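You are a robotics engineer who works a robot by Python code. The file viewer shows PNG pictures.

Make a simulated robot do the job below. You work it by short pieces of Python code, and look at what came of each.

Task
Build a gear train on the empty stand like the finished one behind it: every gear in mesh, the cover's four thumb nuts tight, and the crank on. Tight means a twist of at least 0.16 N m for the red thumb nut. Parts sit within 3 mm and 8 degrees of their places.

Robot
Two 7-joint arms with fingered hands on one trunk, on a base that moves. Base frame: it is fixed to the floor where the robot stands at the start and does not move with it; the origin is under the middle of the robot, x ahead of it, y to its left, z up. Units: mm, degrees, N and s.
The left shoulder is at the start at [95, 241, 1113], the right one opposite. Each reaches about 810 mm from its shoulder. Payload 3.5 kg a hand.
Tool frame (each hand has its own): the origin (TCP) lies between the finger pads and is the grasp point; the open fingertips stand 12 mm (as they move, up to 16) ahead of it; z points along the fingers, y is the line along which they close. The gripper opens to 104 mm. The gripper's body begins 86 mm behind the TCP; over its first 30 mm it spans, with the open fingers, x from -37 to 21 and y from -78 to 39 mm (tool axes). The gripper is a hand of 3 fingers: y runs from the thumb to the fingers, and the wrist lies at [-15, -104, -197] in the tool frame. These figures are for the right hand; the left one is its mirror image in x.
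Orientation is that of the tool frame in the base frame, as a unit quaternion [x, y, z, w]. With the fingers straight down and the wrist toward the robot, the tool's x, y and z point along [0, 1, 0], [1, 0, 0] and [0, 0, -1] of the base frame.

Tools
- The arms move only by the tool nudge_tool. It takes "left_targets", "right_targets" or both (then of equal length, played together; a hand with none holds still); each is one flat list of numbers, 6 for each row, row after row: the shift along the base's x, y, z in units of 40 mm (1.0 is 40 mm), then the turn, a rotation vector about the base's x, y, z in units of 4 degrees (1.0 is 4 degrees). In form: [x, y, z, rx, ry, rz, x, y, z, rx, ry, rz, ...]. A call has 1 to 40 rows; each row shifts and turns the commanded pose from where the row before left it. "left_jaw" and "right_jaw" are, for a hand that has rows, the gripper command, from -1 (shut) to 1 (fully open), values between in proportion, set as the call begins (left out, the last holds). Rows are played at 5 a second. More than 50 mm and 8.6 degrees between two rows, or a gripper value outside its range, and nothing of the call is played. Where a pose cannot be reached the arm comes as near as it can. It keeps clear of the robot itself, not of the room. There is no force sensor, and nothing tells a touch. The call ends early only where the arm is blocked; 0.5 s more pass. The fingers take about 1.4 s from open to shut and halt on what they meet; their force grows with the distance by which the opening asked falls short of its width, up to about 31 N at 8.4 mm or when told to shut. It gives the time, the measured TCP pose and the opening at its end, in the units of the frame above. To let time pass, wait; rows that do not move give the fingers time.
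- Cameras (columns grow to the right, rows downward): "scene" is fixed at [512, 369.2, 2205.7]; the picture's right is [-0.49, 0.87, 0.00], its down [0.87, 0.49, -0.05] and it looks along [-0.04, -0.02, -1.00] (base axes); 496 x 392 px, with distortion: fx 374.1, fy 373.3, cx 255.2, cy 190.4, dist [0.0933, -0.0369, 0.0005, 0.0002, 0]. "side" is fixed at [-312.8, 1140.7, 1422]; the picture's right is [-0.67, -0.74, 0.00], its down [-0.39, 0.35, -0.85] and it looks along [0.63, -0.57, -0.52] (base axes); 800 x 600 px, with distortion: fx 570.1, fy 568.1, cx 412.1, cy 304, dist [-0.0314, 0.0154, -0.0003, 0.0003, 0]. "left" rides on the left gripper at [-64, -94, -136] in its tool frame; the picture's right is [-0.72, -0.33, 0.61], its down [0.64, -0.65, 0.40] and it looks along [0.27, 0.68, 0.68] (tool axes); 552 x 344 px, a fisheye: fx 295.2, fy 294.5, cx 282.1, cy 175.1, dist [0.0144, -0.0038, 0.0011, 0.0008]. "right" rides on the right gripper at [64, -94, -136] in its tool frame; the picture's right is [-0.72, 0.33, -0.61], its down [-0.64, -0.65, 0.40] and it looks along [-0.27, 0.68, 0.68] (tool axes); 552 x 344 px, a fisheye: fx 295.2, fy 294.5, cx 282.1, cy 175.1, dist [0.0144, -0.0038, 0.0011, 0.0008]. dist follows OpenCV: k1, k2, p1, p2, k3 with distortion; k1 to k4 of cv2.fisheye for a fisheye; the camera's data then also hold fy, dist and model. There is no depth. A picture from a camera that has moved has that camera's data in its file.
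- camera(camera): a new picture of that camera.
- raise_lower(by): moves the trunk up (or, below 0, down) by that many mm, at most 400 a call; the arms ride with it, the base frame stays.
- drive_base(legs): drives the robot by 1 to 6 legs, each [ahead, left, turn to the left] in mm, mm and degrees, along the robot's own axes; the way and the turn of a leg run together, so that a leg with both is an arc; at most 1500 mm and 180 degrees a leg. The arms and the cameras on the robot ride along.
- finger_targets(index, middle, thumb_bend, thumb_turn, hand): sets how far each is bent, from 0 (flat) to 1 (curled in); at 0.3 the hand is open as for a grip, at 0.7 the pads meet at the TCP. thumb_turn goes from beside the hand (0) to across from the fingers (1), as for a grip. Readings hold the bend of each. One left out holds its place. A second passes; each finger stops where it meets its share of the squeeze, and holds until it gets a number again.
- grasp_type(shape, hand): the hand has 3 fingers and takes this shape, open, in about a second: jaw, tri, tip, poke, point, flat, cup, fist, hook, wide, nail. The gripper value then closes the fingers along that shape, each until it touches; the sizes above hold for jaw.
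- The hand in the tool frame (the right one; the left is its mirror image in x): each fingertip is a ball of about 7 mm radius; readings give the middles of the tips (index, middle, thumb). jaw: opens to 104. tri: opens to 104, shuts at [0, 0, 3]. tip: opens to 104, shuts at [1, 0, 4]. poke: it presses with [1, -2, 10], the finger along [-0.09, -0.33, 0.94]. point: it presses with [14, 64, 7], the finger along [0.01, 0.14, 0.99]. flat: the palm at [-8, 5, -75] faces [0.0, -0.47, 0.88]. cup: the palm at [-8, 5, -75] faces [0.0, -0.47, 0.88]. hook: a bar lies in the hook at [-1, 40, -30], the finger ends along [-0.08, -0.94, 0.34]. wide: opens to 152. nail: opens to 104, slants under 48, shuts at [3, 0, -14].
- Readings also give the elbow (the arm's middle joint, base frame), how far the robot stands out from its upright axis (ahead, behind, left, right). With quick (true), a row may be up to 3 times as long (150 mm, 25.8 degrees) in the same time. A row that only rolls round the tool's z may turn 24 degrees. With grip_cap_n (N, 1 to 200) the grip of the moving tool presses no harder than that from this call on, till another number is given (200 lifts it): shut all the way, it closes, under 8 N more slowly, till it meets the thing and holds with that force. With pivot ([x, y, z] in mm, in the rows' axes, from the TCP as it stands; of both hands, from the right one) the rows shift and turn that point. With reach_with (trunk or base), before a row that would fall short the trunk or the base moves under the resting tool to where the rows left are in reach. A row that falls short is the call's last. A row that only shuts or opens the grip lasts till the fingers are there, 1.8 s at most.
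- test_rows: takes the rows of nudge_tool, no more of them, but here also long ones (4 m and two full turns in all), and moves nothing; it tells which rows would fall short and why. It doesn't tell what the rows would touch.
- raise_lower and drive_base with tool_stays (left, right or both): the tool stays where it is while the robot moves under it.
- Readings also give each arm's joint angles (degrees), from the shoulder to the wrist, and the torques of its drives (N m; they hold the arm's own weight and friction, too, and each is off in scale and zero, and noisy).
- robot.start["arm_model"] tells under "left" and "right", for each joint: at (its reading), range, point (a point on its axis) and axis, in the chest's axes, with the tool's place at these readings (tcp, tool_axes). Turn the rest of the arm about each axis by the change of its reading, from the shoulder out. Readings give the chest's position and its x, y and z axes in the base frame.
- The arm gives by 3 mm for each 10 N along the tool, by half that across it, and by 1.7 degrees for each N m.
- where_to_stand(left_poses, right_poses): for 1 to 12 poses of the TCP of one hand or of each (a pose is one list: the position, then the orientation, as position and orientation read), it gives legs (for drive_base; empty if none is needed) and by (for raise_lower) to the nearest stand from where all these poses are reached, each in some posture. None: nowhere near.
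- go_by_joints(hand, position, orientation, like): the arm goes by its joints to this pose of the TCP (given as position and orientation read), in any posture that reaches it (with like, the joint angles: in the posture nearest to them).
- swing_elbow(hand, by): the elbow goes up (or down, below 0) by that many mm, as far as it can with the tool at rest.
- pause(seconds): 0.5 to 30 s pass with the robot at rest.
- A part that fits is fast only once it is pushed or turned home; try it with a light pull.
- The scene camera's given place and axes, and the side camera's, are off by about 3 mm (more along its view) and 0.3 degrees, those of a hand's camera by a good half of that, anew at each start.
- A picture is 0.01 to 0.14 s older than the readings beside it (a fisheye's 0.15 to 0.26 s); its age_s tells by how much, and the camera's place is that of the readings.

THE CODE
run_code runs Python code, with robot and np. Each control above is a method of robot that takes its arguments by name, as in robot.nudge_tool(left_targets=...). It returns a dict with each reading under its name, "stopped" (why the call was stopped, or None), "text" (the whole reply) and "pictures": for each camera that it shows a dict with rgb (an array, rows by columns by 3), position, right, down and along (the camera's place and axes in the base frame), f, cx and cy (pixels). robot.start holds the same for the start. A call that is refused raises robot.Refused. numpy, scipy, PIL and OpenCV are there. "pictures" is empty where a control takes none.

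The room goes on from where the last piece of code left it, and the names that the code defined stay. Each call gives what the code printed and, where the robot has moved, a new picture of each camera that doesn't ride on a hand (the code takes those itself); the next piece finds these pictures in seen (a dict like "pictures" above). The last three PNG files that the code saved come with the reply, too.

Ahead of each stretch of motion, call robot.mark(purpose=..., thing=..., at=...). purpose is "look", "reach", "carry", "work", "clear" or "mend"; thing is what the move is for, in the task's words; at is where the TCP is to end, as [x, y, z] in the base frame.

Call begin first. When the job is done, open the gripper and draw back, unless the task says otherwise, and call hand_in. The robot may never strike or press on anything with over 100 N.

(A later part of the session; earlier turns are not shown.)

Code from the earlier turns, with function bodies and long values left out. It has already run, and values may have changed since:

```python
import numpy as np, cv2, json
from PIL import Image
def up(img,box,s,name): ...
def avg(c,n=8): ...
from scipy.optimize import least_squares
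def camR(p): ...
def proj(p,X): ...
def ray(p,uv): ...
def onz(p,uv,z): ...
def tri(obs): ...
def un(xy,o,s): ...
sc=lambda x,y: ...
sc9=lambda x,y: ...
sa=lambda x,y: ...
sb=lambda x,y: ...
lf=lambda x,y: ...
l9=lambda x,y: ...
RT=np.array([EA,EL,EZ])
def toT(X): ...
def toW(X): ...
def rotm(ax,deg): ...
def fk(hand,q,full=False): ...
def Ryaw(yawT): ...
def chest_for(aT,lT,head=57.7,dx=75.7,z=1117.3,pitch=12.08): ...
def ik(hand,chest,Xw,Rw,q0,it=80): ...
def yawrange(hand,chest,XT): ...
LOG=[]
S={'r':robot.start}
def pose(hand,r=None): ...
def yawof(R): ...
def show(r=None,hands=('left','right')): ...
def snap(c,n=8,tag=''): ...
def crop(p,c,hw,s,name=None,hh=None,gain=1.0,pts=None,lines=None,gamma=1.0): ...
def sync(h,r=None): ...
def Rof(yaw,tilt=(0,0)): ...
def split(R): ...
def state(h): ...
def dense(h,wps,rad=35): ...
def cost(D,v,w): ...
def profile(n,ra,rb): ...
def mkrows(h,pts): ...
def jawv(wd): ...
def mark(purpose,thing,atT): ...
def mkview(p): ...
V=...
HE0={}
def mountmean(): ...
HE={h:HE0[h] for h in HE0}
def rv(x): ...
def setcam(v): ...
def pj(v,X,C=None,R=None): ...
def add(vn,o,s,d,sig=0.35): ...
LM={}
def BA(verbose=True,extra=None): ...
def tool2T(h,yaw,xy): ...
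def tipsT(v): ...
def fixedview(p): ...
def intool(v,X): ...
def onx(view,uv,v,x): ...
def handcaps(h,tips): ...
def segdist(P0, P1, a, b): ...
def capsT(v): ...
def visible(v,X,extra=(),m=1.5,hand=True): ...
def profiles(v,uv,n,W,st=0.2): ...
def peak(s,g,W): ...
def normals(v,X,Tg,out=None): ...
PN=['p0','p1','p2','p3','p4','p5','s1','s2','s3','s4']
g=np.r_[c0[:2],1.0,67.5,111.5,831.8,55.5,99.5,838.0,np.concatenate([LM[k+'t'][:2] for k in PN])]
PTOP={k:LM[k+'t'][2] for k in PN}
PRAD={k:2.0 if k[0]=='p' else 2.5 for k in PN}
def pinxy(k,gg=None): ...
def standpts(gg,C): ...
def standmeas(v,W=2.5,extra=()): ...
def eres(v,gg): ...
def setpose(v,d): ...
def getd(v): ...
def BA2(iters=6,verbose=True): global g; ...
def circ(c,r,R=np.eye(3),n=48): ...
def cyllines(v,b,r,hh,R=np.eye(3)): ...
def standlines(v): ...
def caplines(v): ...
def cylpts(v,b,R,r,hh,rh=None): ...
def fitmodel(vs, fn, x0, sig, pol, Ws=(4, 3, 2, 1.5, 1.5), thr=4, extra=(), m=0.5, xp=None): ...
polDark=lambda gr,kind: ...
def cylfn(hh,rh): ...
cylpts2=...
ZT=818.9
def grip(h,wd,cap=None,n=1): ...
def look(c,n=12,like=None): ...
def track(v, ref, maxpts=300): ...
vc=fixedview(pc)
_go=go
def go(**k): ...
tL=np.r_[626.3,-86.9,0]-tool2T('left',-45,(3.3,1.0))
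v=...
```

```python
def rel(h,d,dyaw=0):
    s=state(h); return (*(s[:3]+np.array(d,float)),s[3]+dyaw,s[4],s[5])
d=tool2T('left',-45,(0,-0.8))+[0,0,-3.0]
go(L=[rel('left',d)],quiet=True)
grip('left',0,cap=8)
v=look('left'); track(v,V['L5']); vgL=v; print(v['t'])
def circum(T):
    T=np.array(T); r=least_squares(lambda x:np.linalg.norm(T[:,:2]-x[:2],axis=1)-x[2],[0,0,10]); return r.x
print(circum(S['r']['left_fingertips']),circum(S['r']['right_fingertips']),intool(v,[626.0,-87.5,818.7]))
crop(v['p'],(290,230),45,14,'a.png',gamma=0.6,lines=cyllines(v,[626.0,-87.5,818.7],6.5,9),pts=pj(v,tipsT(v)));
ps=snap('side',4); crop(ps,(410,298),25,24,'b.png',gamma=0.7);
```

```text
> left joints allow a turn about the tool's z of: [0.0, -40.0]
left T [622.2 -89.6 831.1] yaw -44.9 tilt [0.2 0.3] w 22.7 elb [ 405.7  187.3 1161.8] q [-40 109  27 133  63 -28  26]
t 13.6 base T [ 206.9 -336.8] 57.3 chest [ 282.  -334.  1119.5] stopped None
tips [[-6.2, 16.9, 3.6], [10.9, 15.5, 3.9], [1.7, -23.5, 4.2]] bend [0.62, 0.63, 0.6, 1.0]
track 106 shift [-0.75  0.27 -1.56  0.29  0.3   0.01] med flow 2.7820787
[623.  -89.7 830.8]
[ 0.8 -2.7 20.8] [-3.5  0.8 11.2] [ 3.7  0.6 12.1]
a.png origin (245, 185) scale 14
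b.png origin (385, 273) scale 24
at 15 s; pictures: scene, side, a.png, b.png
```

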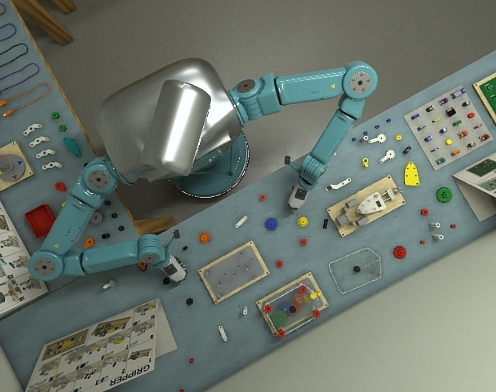

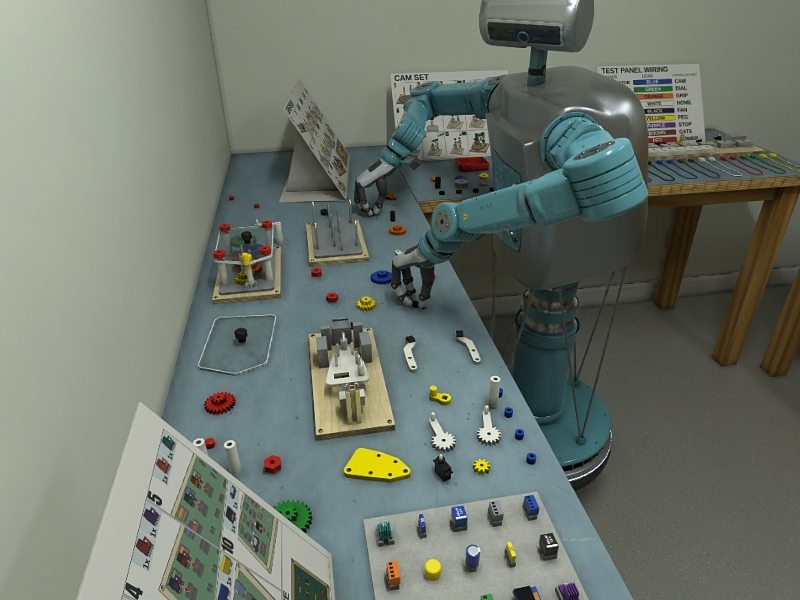

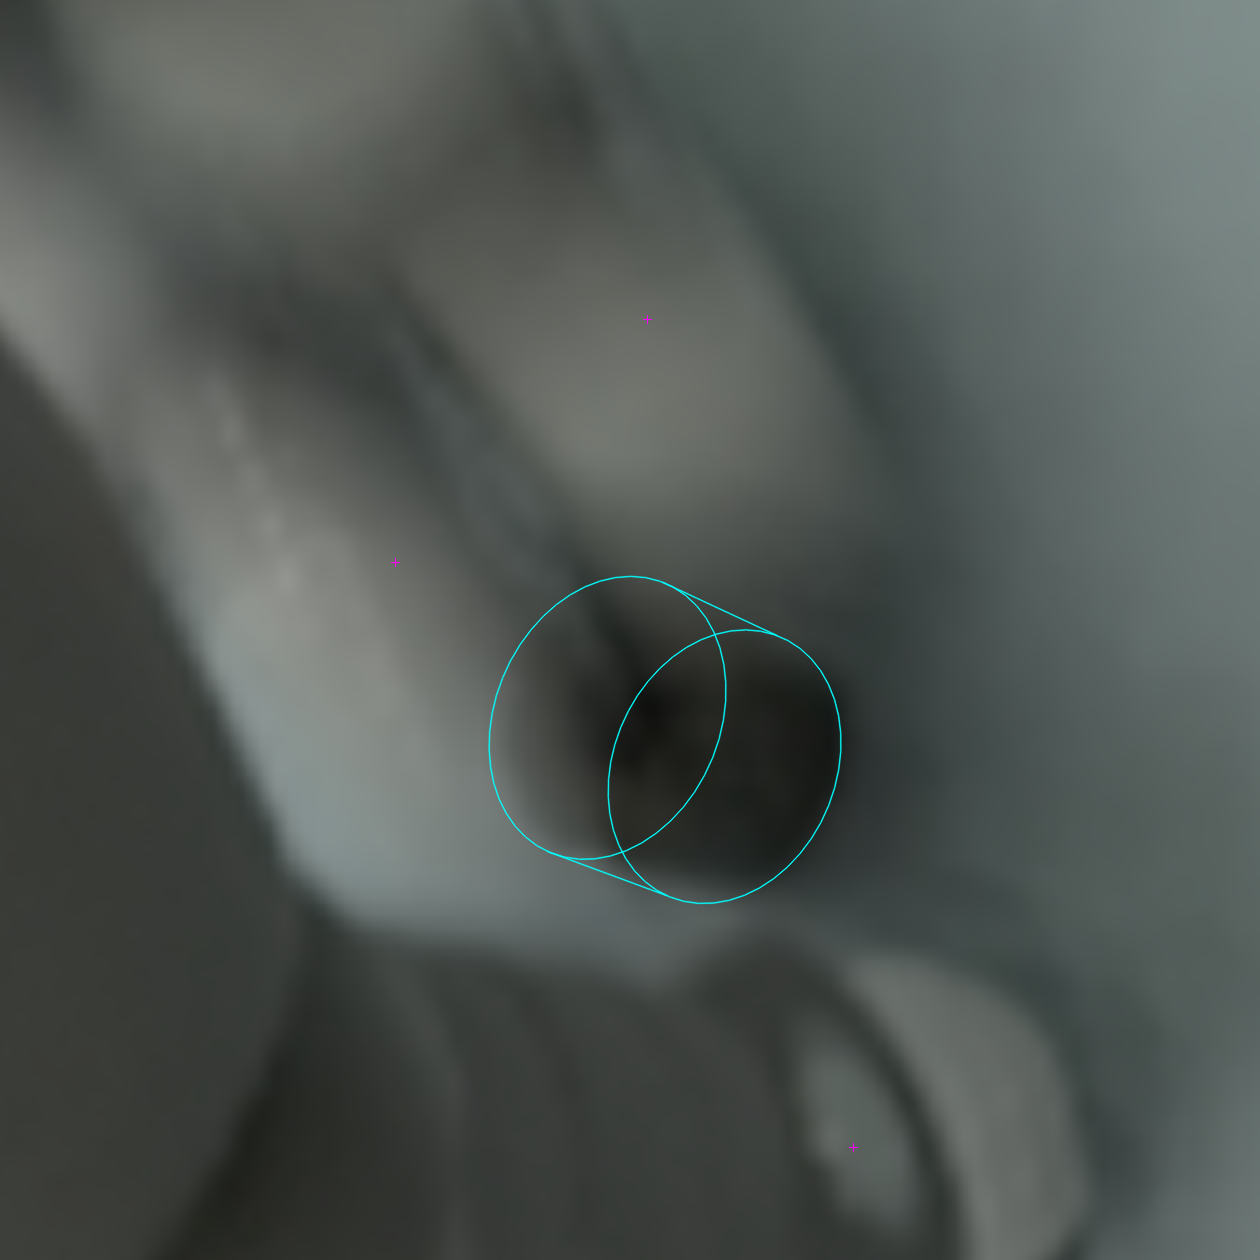

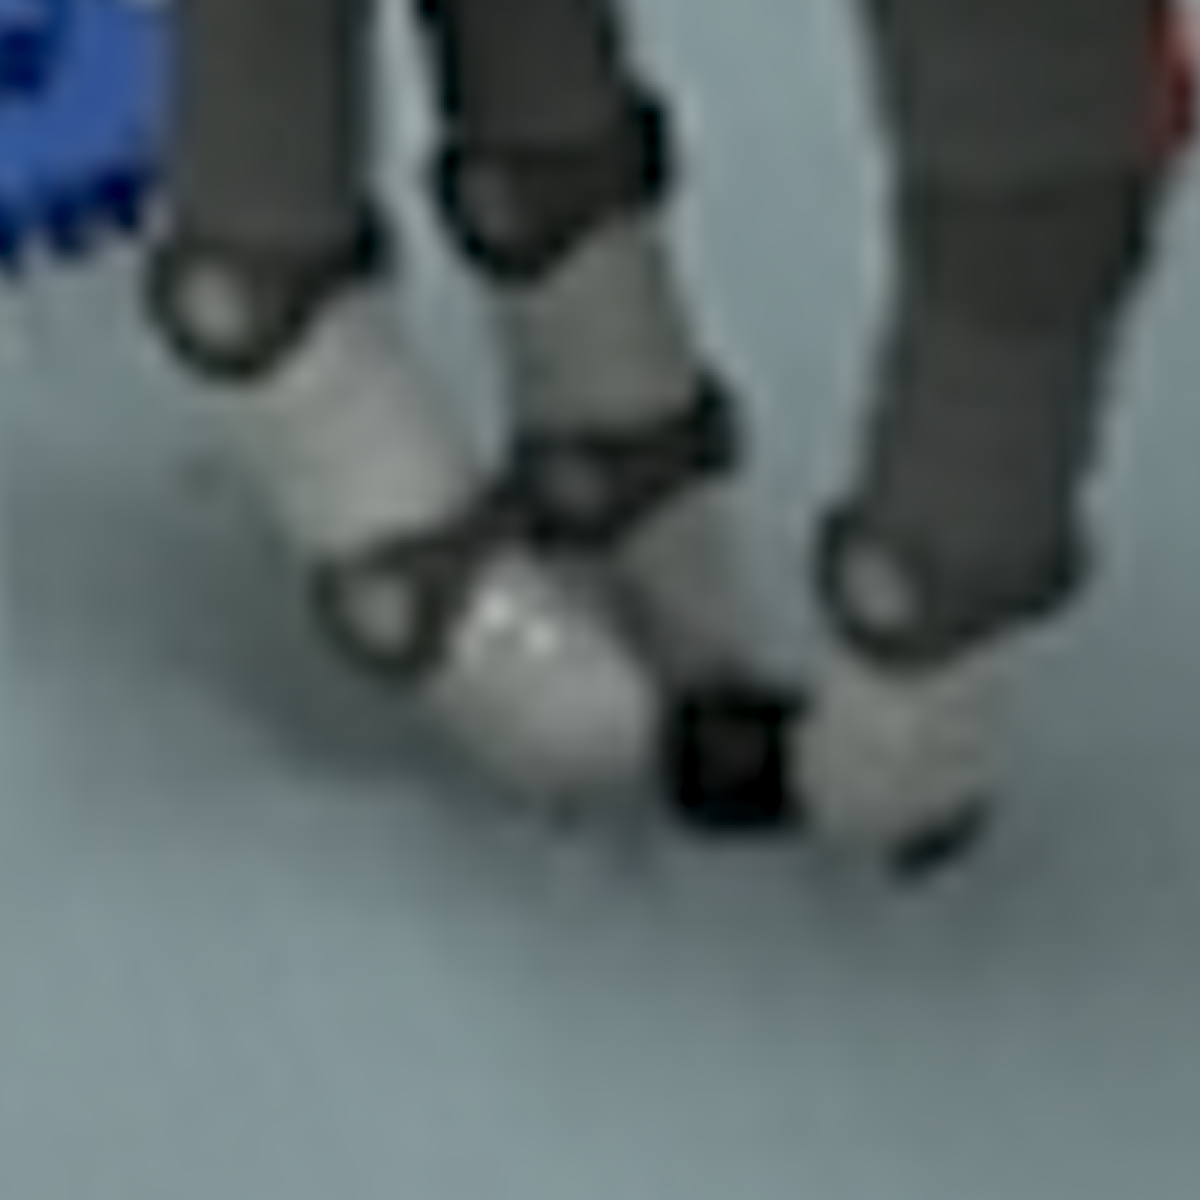

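```python
def wait(s=0.5,hands=('left','right')):
    r=robot.pause(seconds=s); S['r']=r; show(r,hands)
    for h in hands: print(h,'tips',r[h+'_fingertips'],'bend',r[h+'_bend'],'circ',circum(r[h+'_fingertips']))
wait()
v=look('left'); track(v,V['L5']); print(v['t'])
crop(v['p'],(290,230),45,14,'a.png',gamma=0.6,lines=cyllines(v,[626.0,-87.5,818.7],6.5,9),pts=pj(v,tipsT(v)));
```

```text
left T [620.2 -89.4 832.8] yaw -45.0 tilt [0.4 0.6] w 0.0 elb [ 408.8  189.6 1163.5] q [-40 109  27 133  64 -28  26]
right T [ 649.7 -561.4  834.3] yaw 0.1 tilt [-0.1 -0. ] w 2.7 elb [ 447.1 -836.5 1059.3] q [  81   65  -87  139 -145   77 -101]
t 15.3 base T [ 206.9 -336.8] 57.3 chest [ 281.7 -333.8 1119.5] stopped None
left tips [[-5.7, 2.1, 2.5], [11.0, 3.2, 3.5], [1.6, -17.6, 5.3]] bend [0.71, 0.71, 0.7, 1.0] circ [ 3.2 -5.8 11.9]
right tips [[6.1, 6.6, 3.7], [-11.1, 9.0, 4.7], [0.2, -9.8, 3.2]] bend [0.7, 0.68, 0.68, 1.0] circ [-3.5  0.8 11.2]
track 107 shift [-1.63  0.54 -0.6   0.4   0.5  -0.01] med flow 3.0181022
[622.2 -89.4 831.8]
a.png origin (245, 185) scale 14
at 15 s; pictures: scene, side, a.png
```

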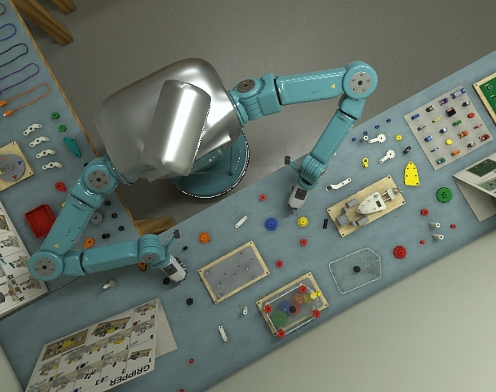

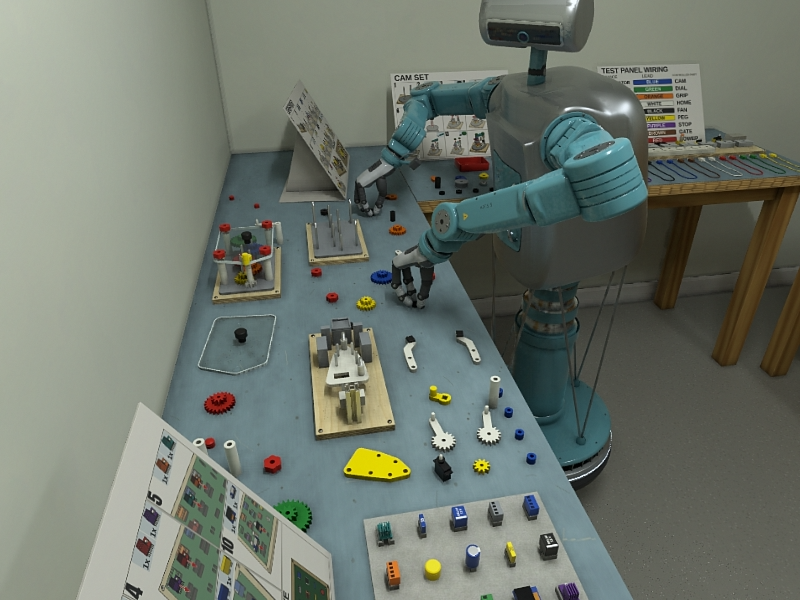

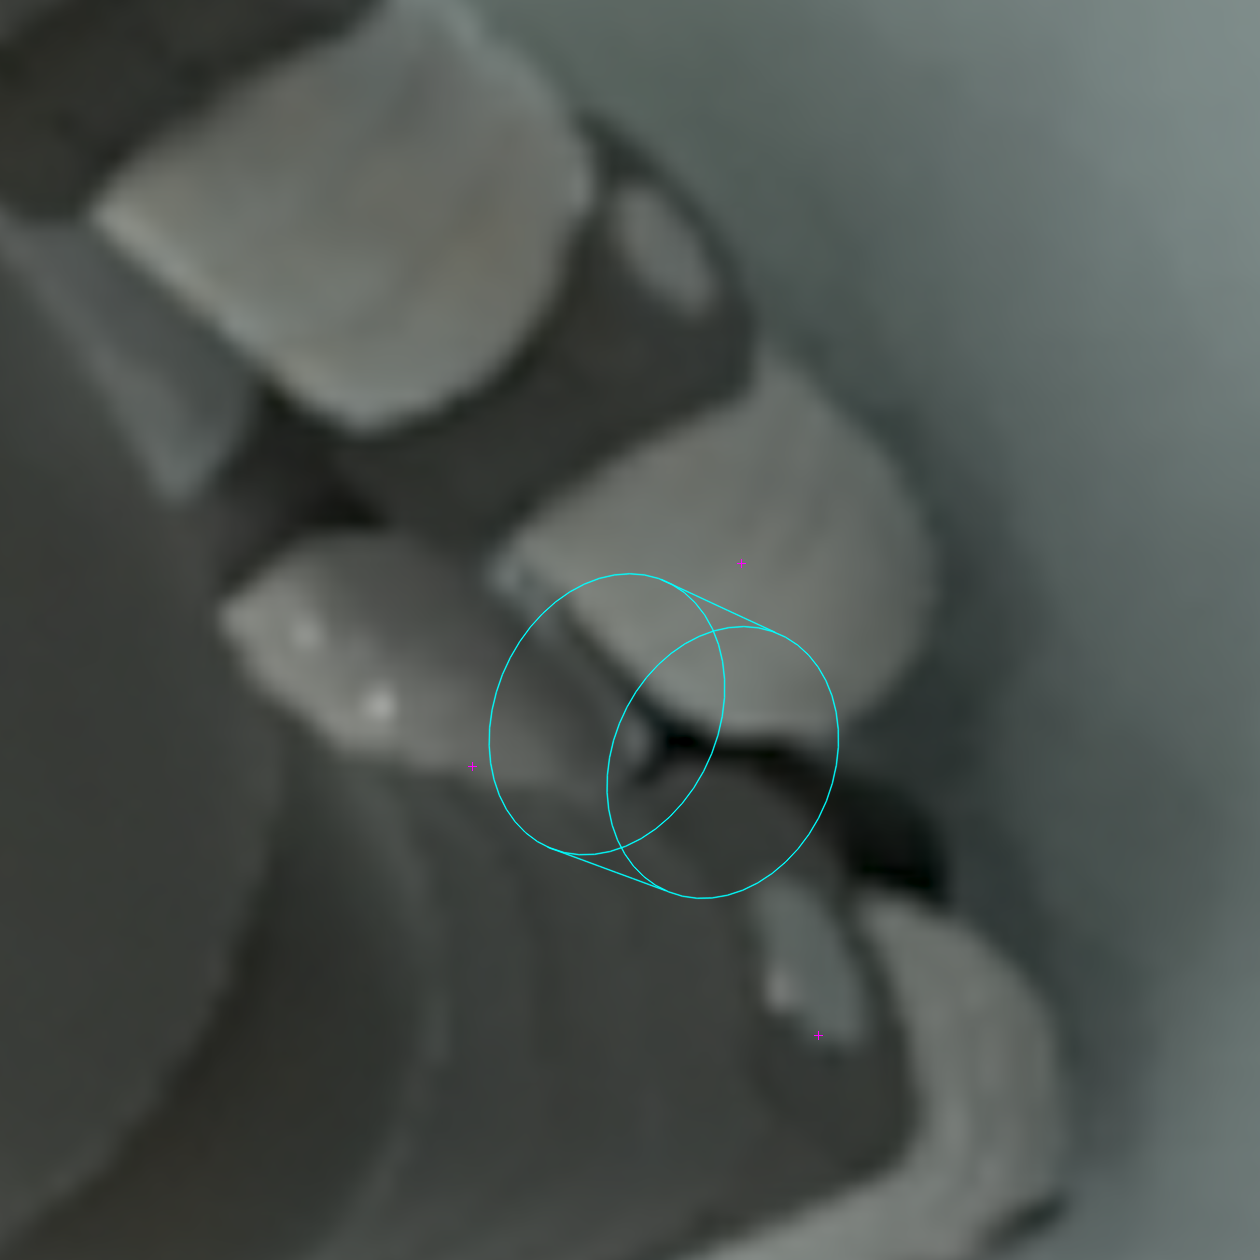

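```python
mark('carry','9 mm black spacer',(748,-377,860))
go(L=[rel('left',(0,0,2.5))],nmin=3,hold=3)
print(circum(S['r']['left_fingertips']))
v=look('left'); track(v,V['L5']); print(v['t']); vgL=v
c=circum(S['r']['left_fingertips']); b=v['t']+v['Rt']@[c[0],c[1],0]; b[2]=818.7
crop(v['p'],(290,230),45,14,'a.png',gamma=0.6,lines=cyllines(v,b,6.5,9),pts=pj(v,tipsT(v)));
ps=snap('side',4); crop(ps,(410,298),25,24,'b.png',gamma=0.7);
```

```text
left T [622.2 -88.6 833.7] yaw -45.0 tilt [0.  0.2] w 0.0 elb [ 409.   189.4 1162.3] q [-40 109  27 133  64 -28  25]
t 16.6 base T [ 206.9 -336.8] 57.3 chest [ 282.4 -333.9 1119.4] stopped None
  left cmd [622.7 -88.  830.5 -45.    0.    0. ] err [-0.5 -0.7  3.2] tips [[-6.1, 1.0, 4.7], [11.0, 3.2, 3.5], [-0.2, -15.6, 5.1]]
  > left joints allow a turn about the tool's z of: [0.0, -40.0]
[ 3.4 -5.  11.2]
track 107 shift [-0.61  0.31 -0.72  0.12  0.08  0.05] med flow 1.4150699
[623.2 -89.6 831.7]
a.png origin (245, 185) scale 14
b.png origin (385, 273) scale 24
at 17 s; pictures: scene, side, a.png, b.png
```

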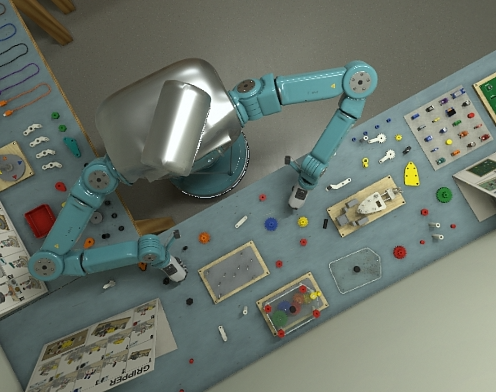

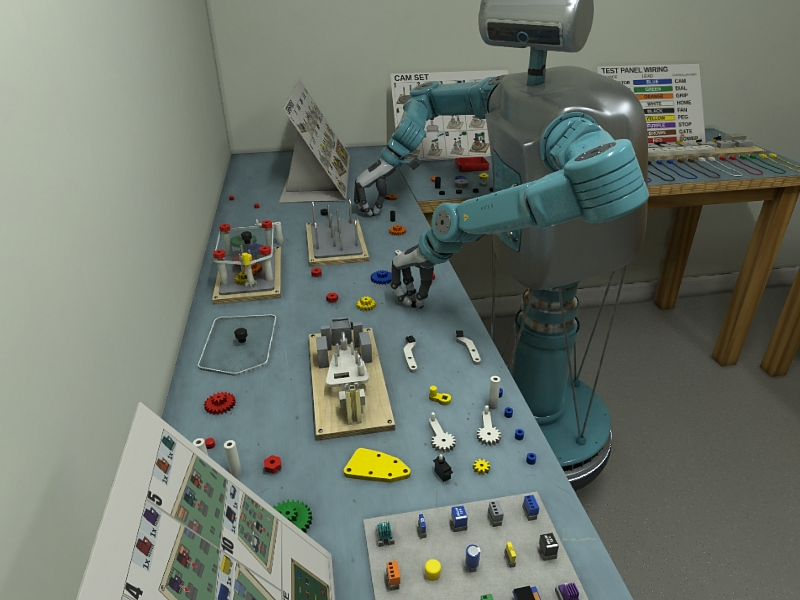

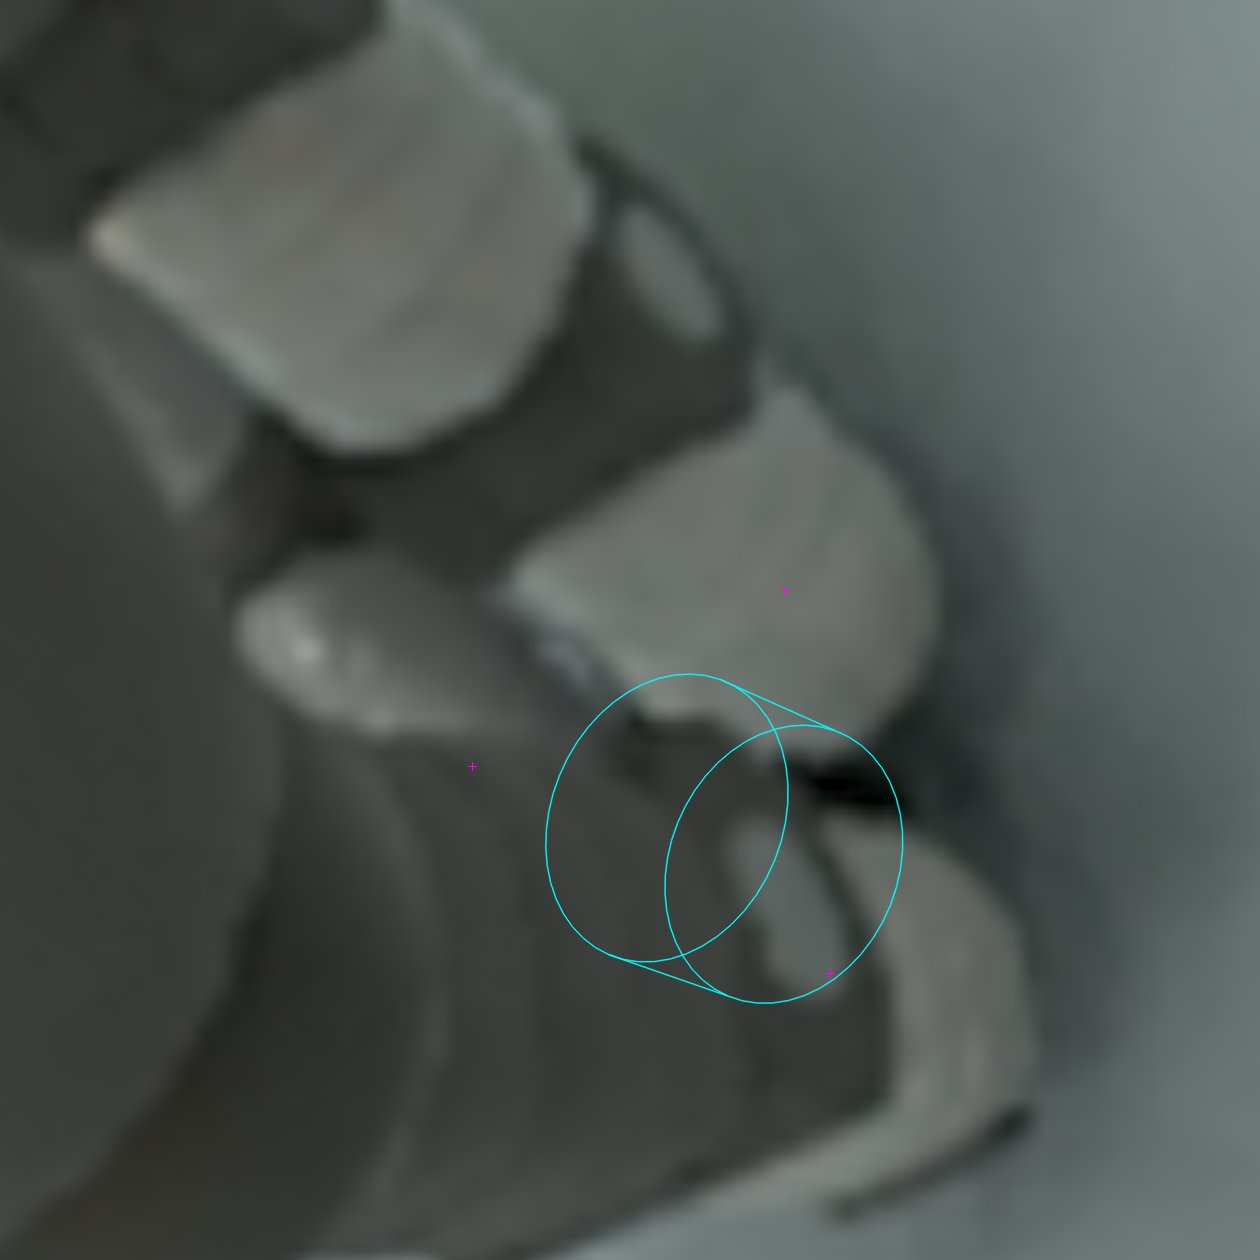

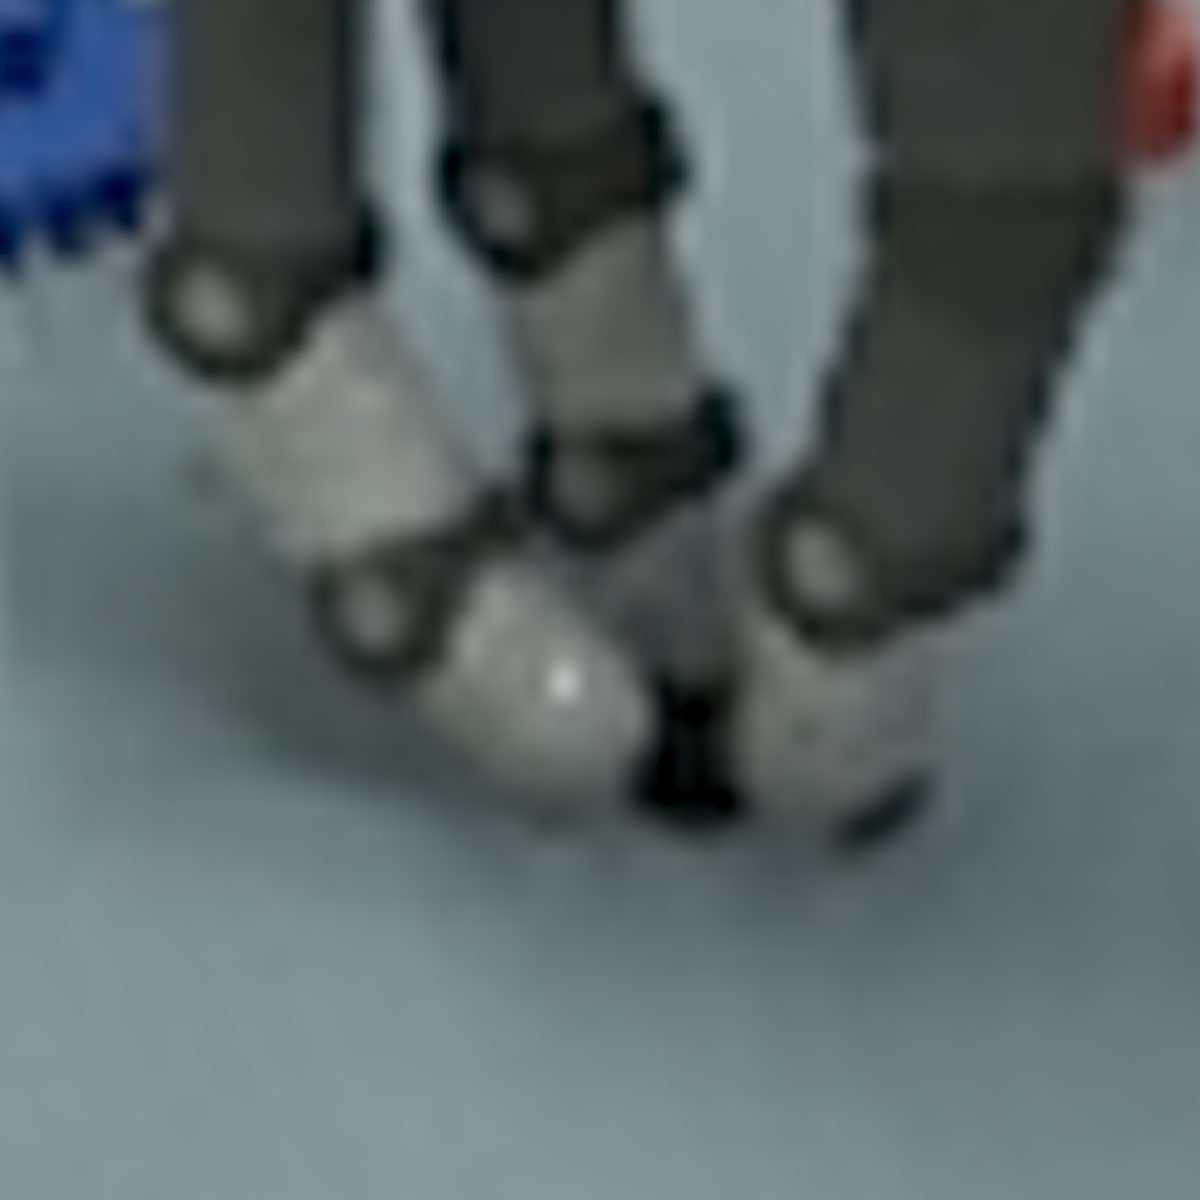

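```python
def TR(yaw,tilt=(0,0)): return RT@Rof(yaw,tilt)
def obstacles(skip=()):
    O=[(np.r_[pinxy(k),837],np.r_[pinxy(k),PTOP[k]-2],PRAD[k]+0.25,k) for k in PN if k not in skip]
    return O+[o for o in PLACED if o[3] not in skip]
PLACED=[]
def clear(h,t,R,tips,skip=(),obs=None):
    O=obs or obstacles(skip); P0=np.array([o[0] for o in O]); P1=np.array([o[1] for o in O]); rr=np.array([o[2] for o in O]); best=(1e9,'')
    for j,(a,b,r) in enumerate(handcaps(h,tips)):
        d=segdist(P0,P1,t+R@a,t+R@b)-r-rr; i=np.argmin(d)
        if d[i]<best[0]: best=(round(float(d[i]),1),O[i][3])
    return best
def opened(tips,d):
    T=np.array(tips,float); T[:2,1]+=d/2; T[2,1]-=d/2; return T
def scan(h,pin,c,tips,zs,yaws,skip=(),op=10):
    for yaw in yaws:
        R=TR(yaw); row=[]
        for z in zs:
            t=np.r_[pinxy(pin),z]-R@np.r_[c[0],c[1],0]
            row.append(min(clear(h,t,R,T,skip=(pin,)+tuple(skip)) for T in (tips,opened(tips,op))))
        print(h,pin,'yaw',yaw,row)
tR_=S['r']['right_fingertips']; tL_=S['r']['left_fingertips']
scan('right','p3',(-3.3,1),tR_,(880,870,860,852),(-20,-10,0,10,20))
scan('left','p2',(3.4,-4),tL_,(880,870,860,851),(-30,-20,-10,0,10))
def fakeview(h,t,R):
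    v=dict(V['L2'] if h=='left' else V['R2']); v['t']=np.array(t,float); v['Rt']=R; setcam(v); return v
def seeinfo(h,t,yaw,X,tips):
    v=fakeview(h,t,TR(yaw)); X=np.array(X,float); uv=pj(v,X)[0]; d=X-v['C']
    occ=min(segdist(v['C'][None],X[None],v['t']+v['Rt']@a,v['t']+v['Rt']@b)[0]-r for a,b,r in handcaps(h,tips))
    return 'uv',np.round(uv),'dist %.0f bear %.0f elev %.0f occ %.0f'%(np.linalg.norm(d),np.degrees(np.arctan2(d[1],d[0])),np.degrees(np.arcsin(d[2]/np.linalg.norm(d))),occ),'cam',v['C']
for t,yaw in [((740,-240,900),-60),((760,-250,890),-75),((790,-260,890),-80),((780,-230,880),-80),((760,-270,920),-60),((800,-270,880),-90)]:
    print(t,yaw,*seeinfo('left',t,yaw,np.r_[pinxy('p3'),902],tL_))
```

```text
right p3 yaw -20 [(3.7, 'p2'), (3.7, 'p2'), (3.7, 'p2'), (3.7, 'p2')]
right p3 yaw -10 [(8.0, 'p2'), (8.0, 'p2'), (8.0, 'p2'), (8.0, 'p2')]
right p3 yaw 0 [(12.1, 'p2'), (12.1, 'p2'), (12.1, 'p2'), (12.1, 'p2')]
right p3 yaw 10 [(16.1, 'p2'), (16.1, 'p2'), (16.1, 'p2'), (16.1, 'p2')]
right p3 yaw 20 [(12.9, 'p4'), (12.9, 'p4'), (12.9, 'p4'), (12.9, 'p4')]
left p2 yaw -30 [(-5.9, 'p3'), (-8.6, 'p3'), (-10.5, 'p3'), (-10.7, 'p3')]
left p2 yaw -20 [(-3.0, 'p3'), (-3.8, 'p3'), (-5.0, 'p3'), (-5.6, 'p3')]
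left p2 yaw -10 [(1.1, 'p3'), (0.8, 'p3'), (0.5, 'p3'), (-0.2, 'p3')]
left p2 yaw 0 [(4.9, 'p3'), (4.9, 'p3'), (4.9, 'p3'), (4.9, 'p3')]
left p2 yaw 10 [(3.6, 'p1'), (3.6, 'p1'), (3.6, 'p1'), (3.6, 'p1')]
(740, -240, 900) -60 uv [278.  62.] dist 285 bear -59 elev -28 occ 25 cam [ 634.4 -189.6 1036.3]
(760, -250, 890) -75 uv [253.  77.] dist 278 bear -68 elev -27 occ 22 cam [ 671.1 -174.  1026.3]
(790, -260, 890) -80 uv [268.  71.] dist 266 bear -76 elev -28 occ 24 cam [ 708.  -176.5 1026.3]
(780, -230, 880) -80 uv [248.  56.] dist 290 bear -75 elev -23 occ 23 cam [ 698.  -146.5 1016.3]
(760, -270, 920) -60 uv [306.  89.] dist 265 bear -59 elev -36 occ 26 cam [ 654.4 -219.6 1056.3]
(800, -270, 880) -90 uv [249.  77.] dist 259 bear -82 elev -26 occ 21 cam [ 733.8 -173.6 1016.3]
at 17 s; pictures: none, as the robot has not moved
```

```python
def over(pin,yaw,c,z): return np.r_[pinxy(pin),z]-TR(yaw)@np.r_[c[0],c[1],0]
def standpose(v,verbose=True,sig=None):
    # camera pose from the stand's edges
    d0=getd(v); sg=np.array([1.0]*3+[0.2]*3) if sig is None else sig
    for W in (4,3,2,1.5,1.5):
        standmeas(v,W)
        def res(d): setpose(v,d); return np.r_[eres(v,g),d/sg]
        r=least_squares(res,getd(v)); setpose(v,r.x)
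    sd=np.sqrt(np.diag(np.linalg.inv(r.jac.T@r.jac)))
    if verbose:
        with np.printoptions(precision=2): print(v['cam'],'stand fit',r.x,'+-',sd[:3],'n',len(v['em'][0]),'med %.2f'%np.median(np.abs(eres(v,g)*v['em'][3])),'tcp',v['t'])
    return v
tR=over('p3',10,(-3.3,1),917)
mark('carry','18 mm black spacer',tR)
s=state('right'); sl=state('left')
go(R=[(s[0],s[1],945,0),(tR[0],tR[1],950,10),(*tR,10)],L=[(sl[0],sl[1],880),(750,-250,900,-55)],v=30,rad=30,rb=3.5)
vr=standpose(look('right')); vl=standpose(look('left')); V['R6']=vr; V['L6']=vl
up(vr['p']['rgb'],(0,0,552,344),2.5,'a.png'); up(vl['p']['rgb'],(0,0,552,344),2.5,'b.png')
b=vr['t']+vr['Rt']@[-3.3,1,14.5]
crop(vl['p'],pj(vl,b)[0],35,18,'c.png',gamma=0.7,lines=cyllines(vl,b,6.5,18)+standlines(vl));
```

```text
left T [ 751.3 -250.3  900.1] yaw -55.1 tilt [ 0.1 -0. ] w 0.0 elb [ 551.2   52.4 1204.2] q [-53 147  54 104 100 -29  10]
right T [ 764.4 -401.6  917.2] yaw 9.8 tilt [ 0.1 -0.3] w 3.9 elb [ 577.6 -698.4 1083.1] q [  96   30  -82  108 -128   82 -111]
t 20.0 base T [ 206.9 -336.8] 57.3 chest [ 283.8 -333.2 1114.5] stopped None
  left cmd [ 750. -250.  900.  -55.    0.    0.] err [ 1.3 -0.3  0.1] tips [[-6.0, -0.5, 2.9], [11.2, 6.1, 6.1], [0.6, -7.2, 3.0]]
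  right cmd [ 764.1 -401.1  917.    10.     0.     0. ] err [ 0.2 -0.5  0.2] tips [[6.1, 6.6, 3.7], [-11.1, 9.0, 4.7], [1.4, -9.3, 1.6]]
  > left joints allow a turn about the tool's z of: [30.0, 0.0]
  > right joints allow a turn about the tool's z of: [130.0, -40.0]
right stand fit [ 1.6   2.95 -1.8  -0.08  0.17  0.13] +- [0.17 0.09 0.17] n 339 med 0.26 tcp [ 765.98 -398.65  915.4 ]
left stand fit [ 0.04  0.14 -0.69 -0.09  0.15  0.49] +- [0.15 0.1  0.37] n 462 med 0.21 tcp [ 751.33 -250.13  899.41]
c.png origin (263, 25) scale 18
at 20 s; pictures: scene, side, a.png, b.png, c.png
```

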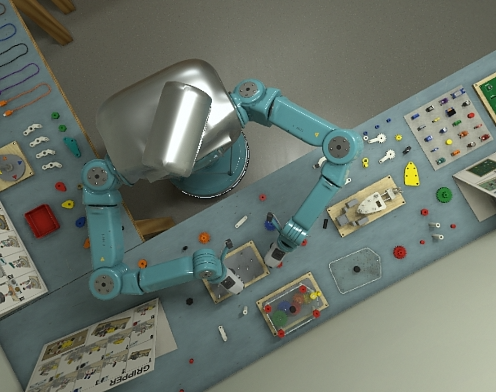

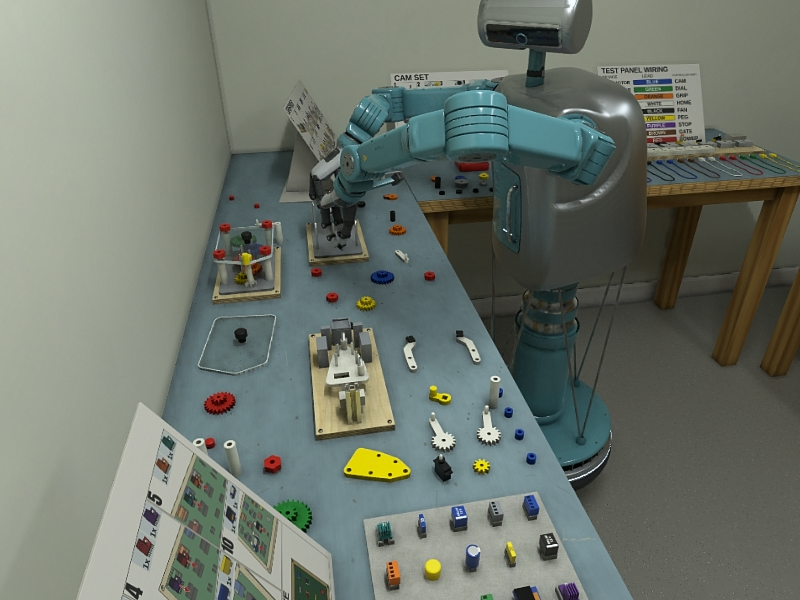

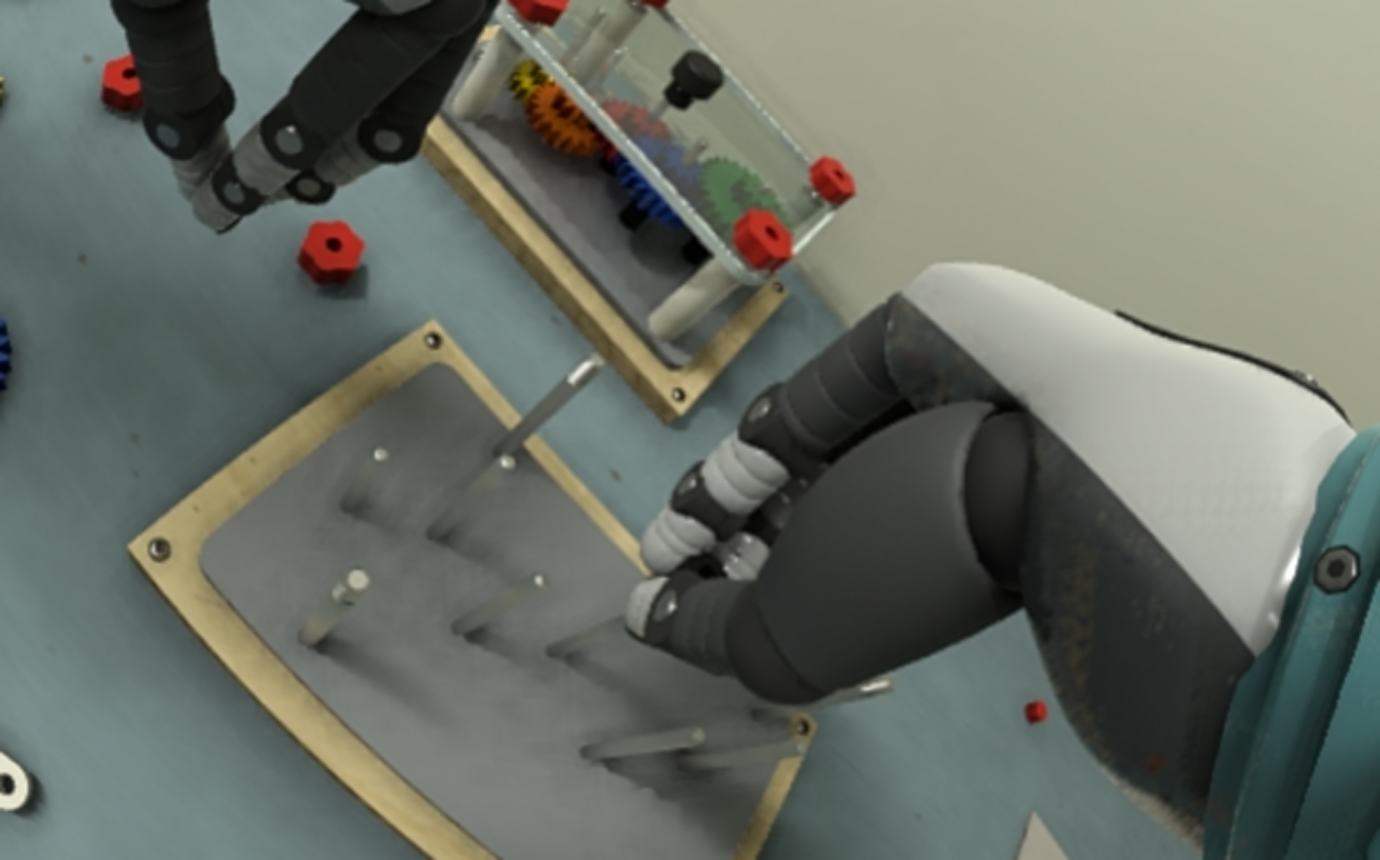

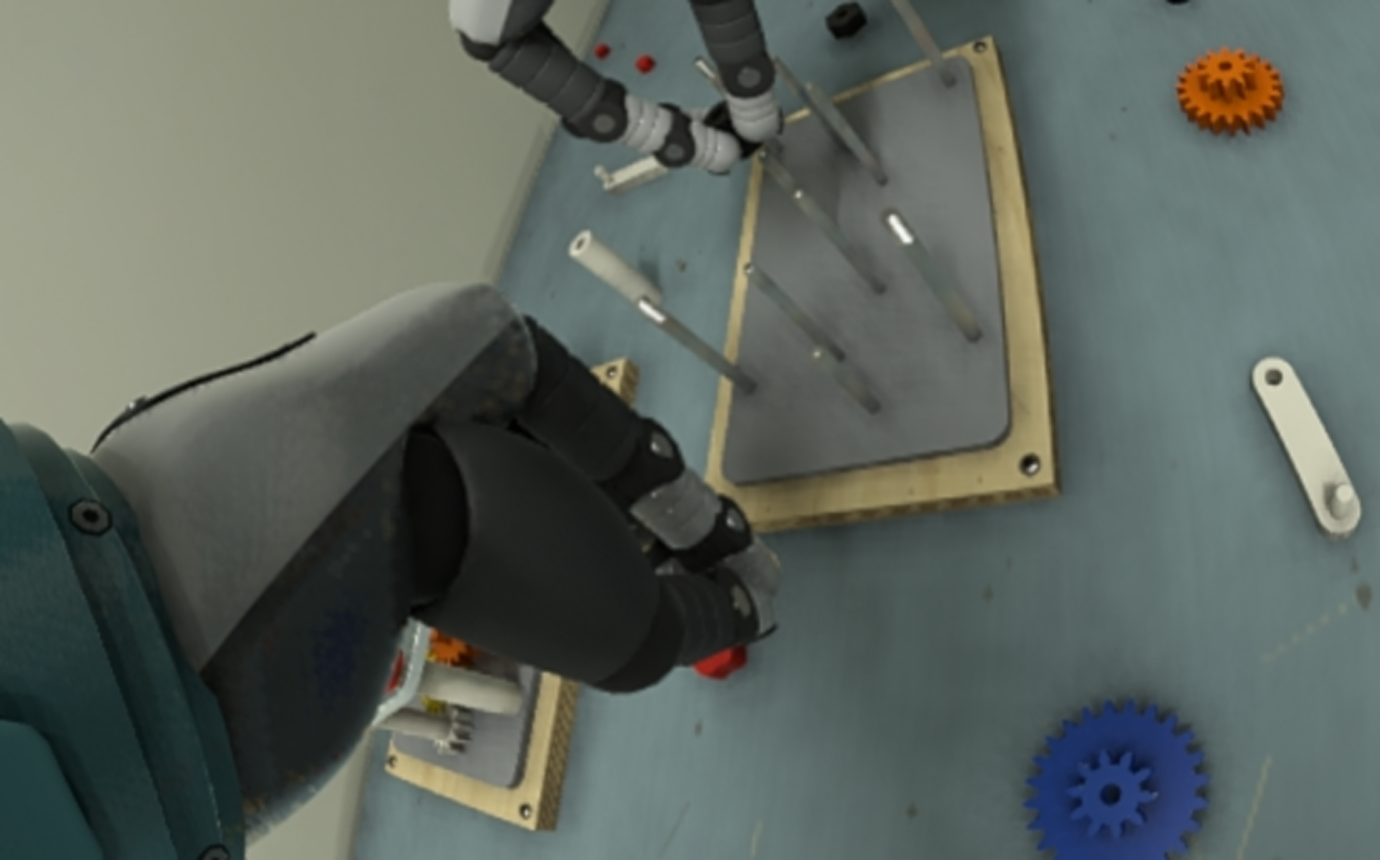

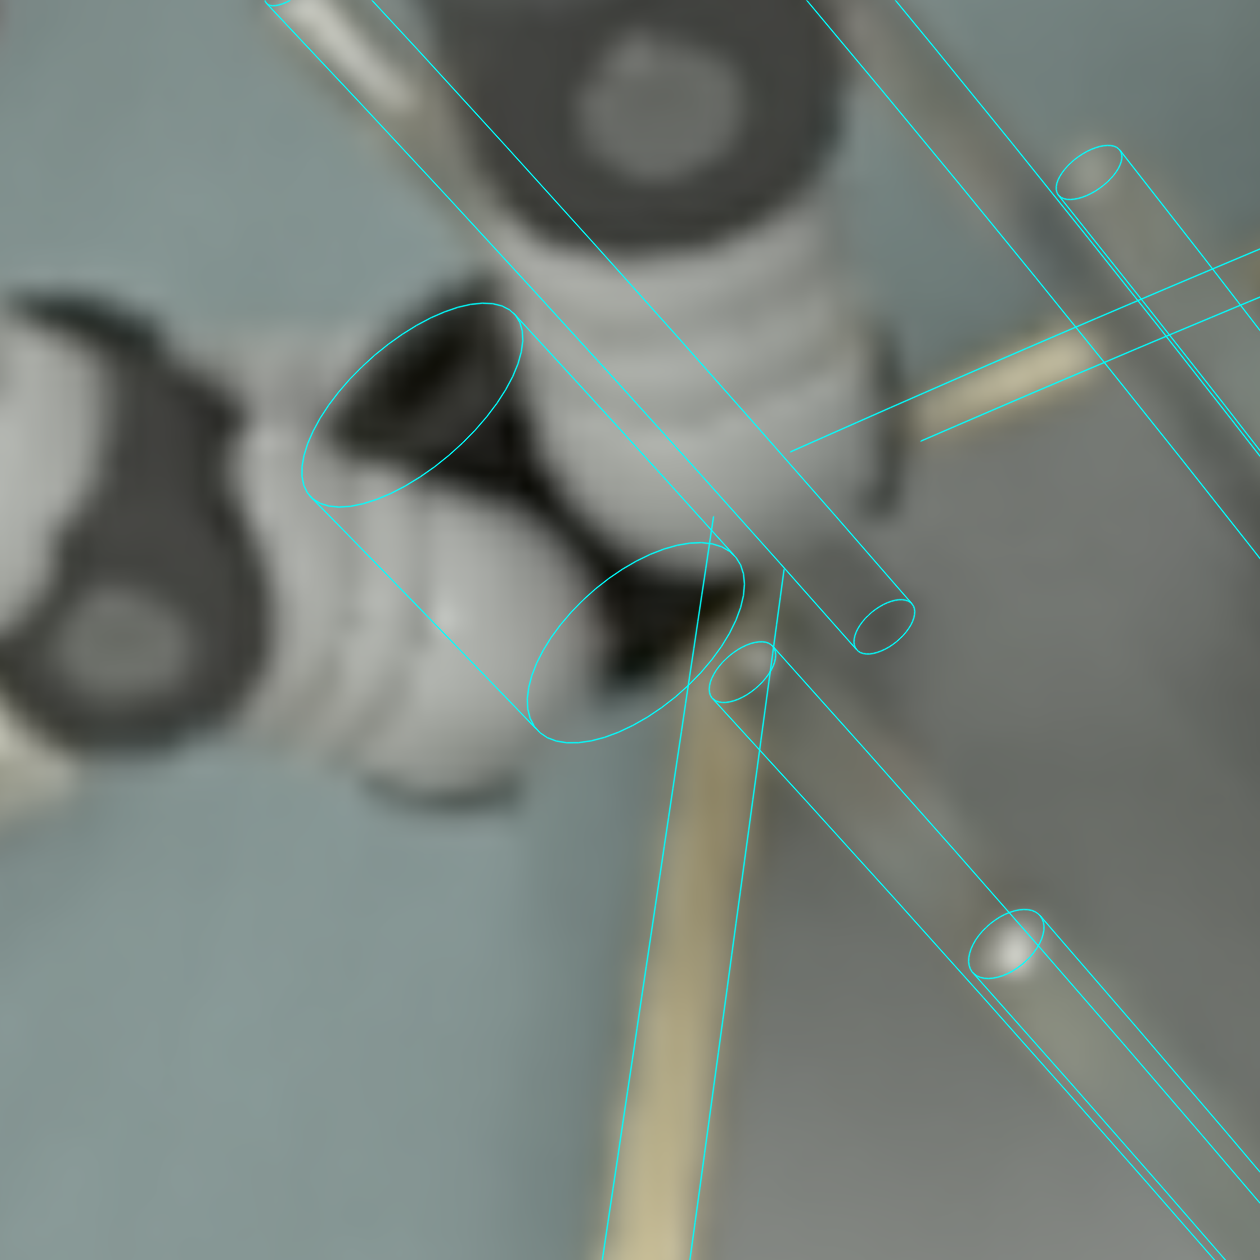

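```python
ps=snap('side',4); pc=snap('scene',4)
up(ps['rgb'],(200,180,520,400),4.5,'a.png')
up(pc['rgb'],(190,130,430,320),6,'b.png')
d=np.abs(ps['img']-LOG[2]['img']).max(2); Image.fromarray(np.clip(d*4,0,255).astype(np.uint8)).resize((1400,1050)).save('c.png')
```

```text
at 20 s; pictures: a.png, b.png, c.png
```

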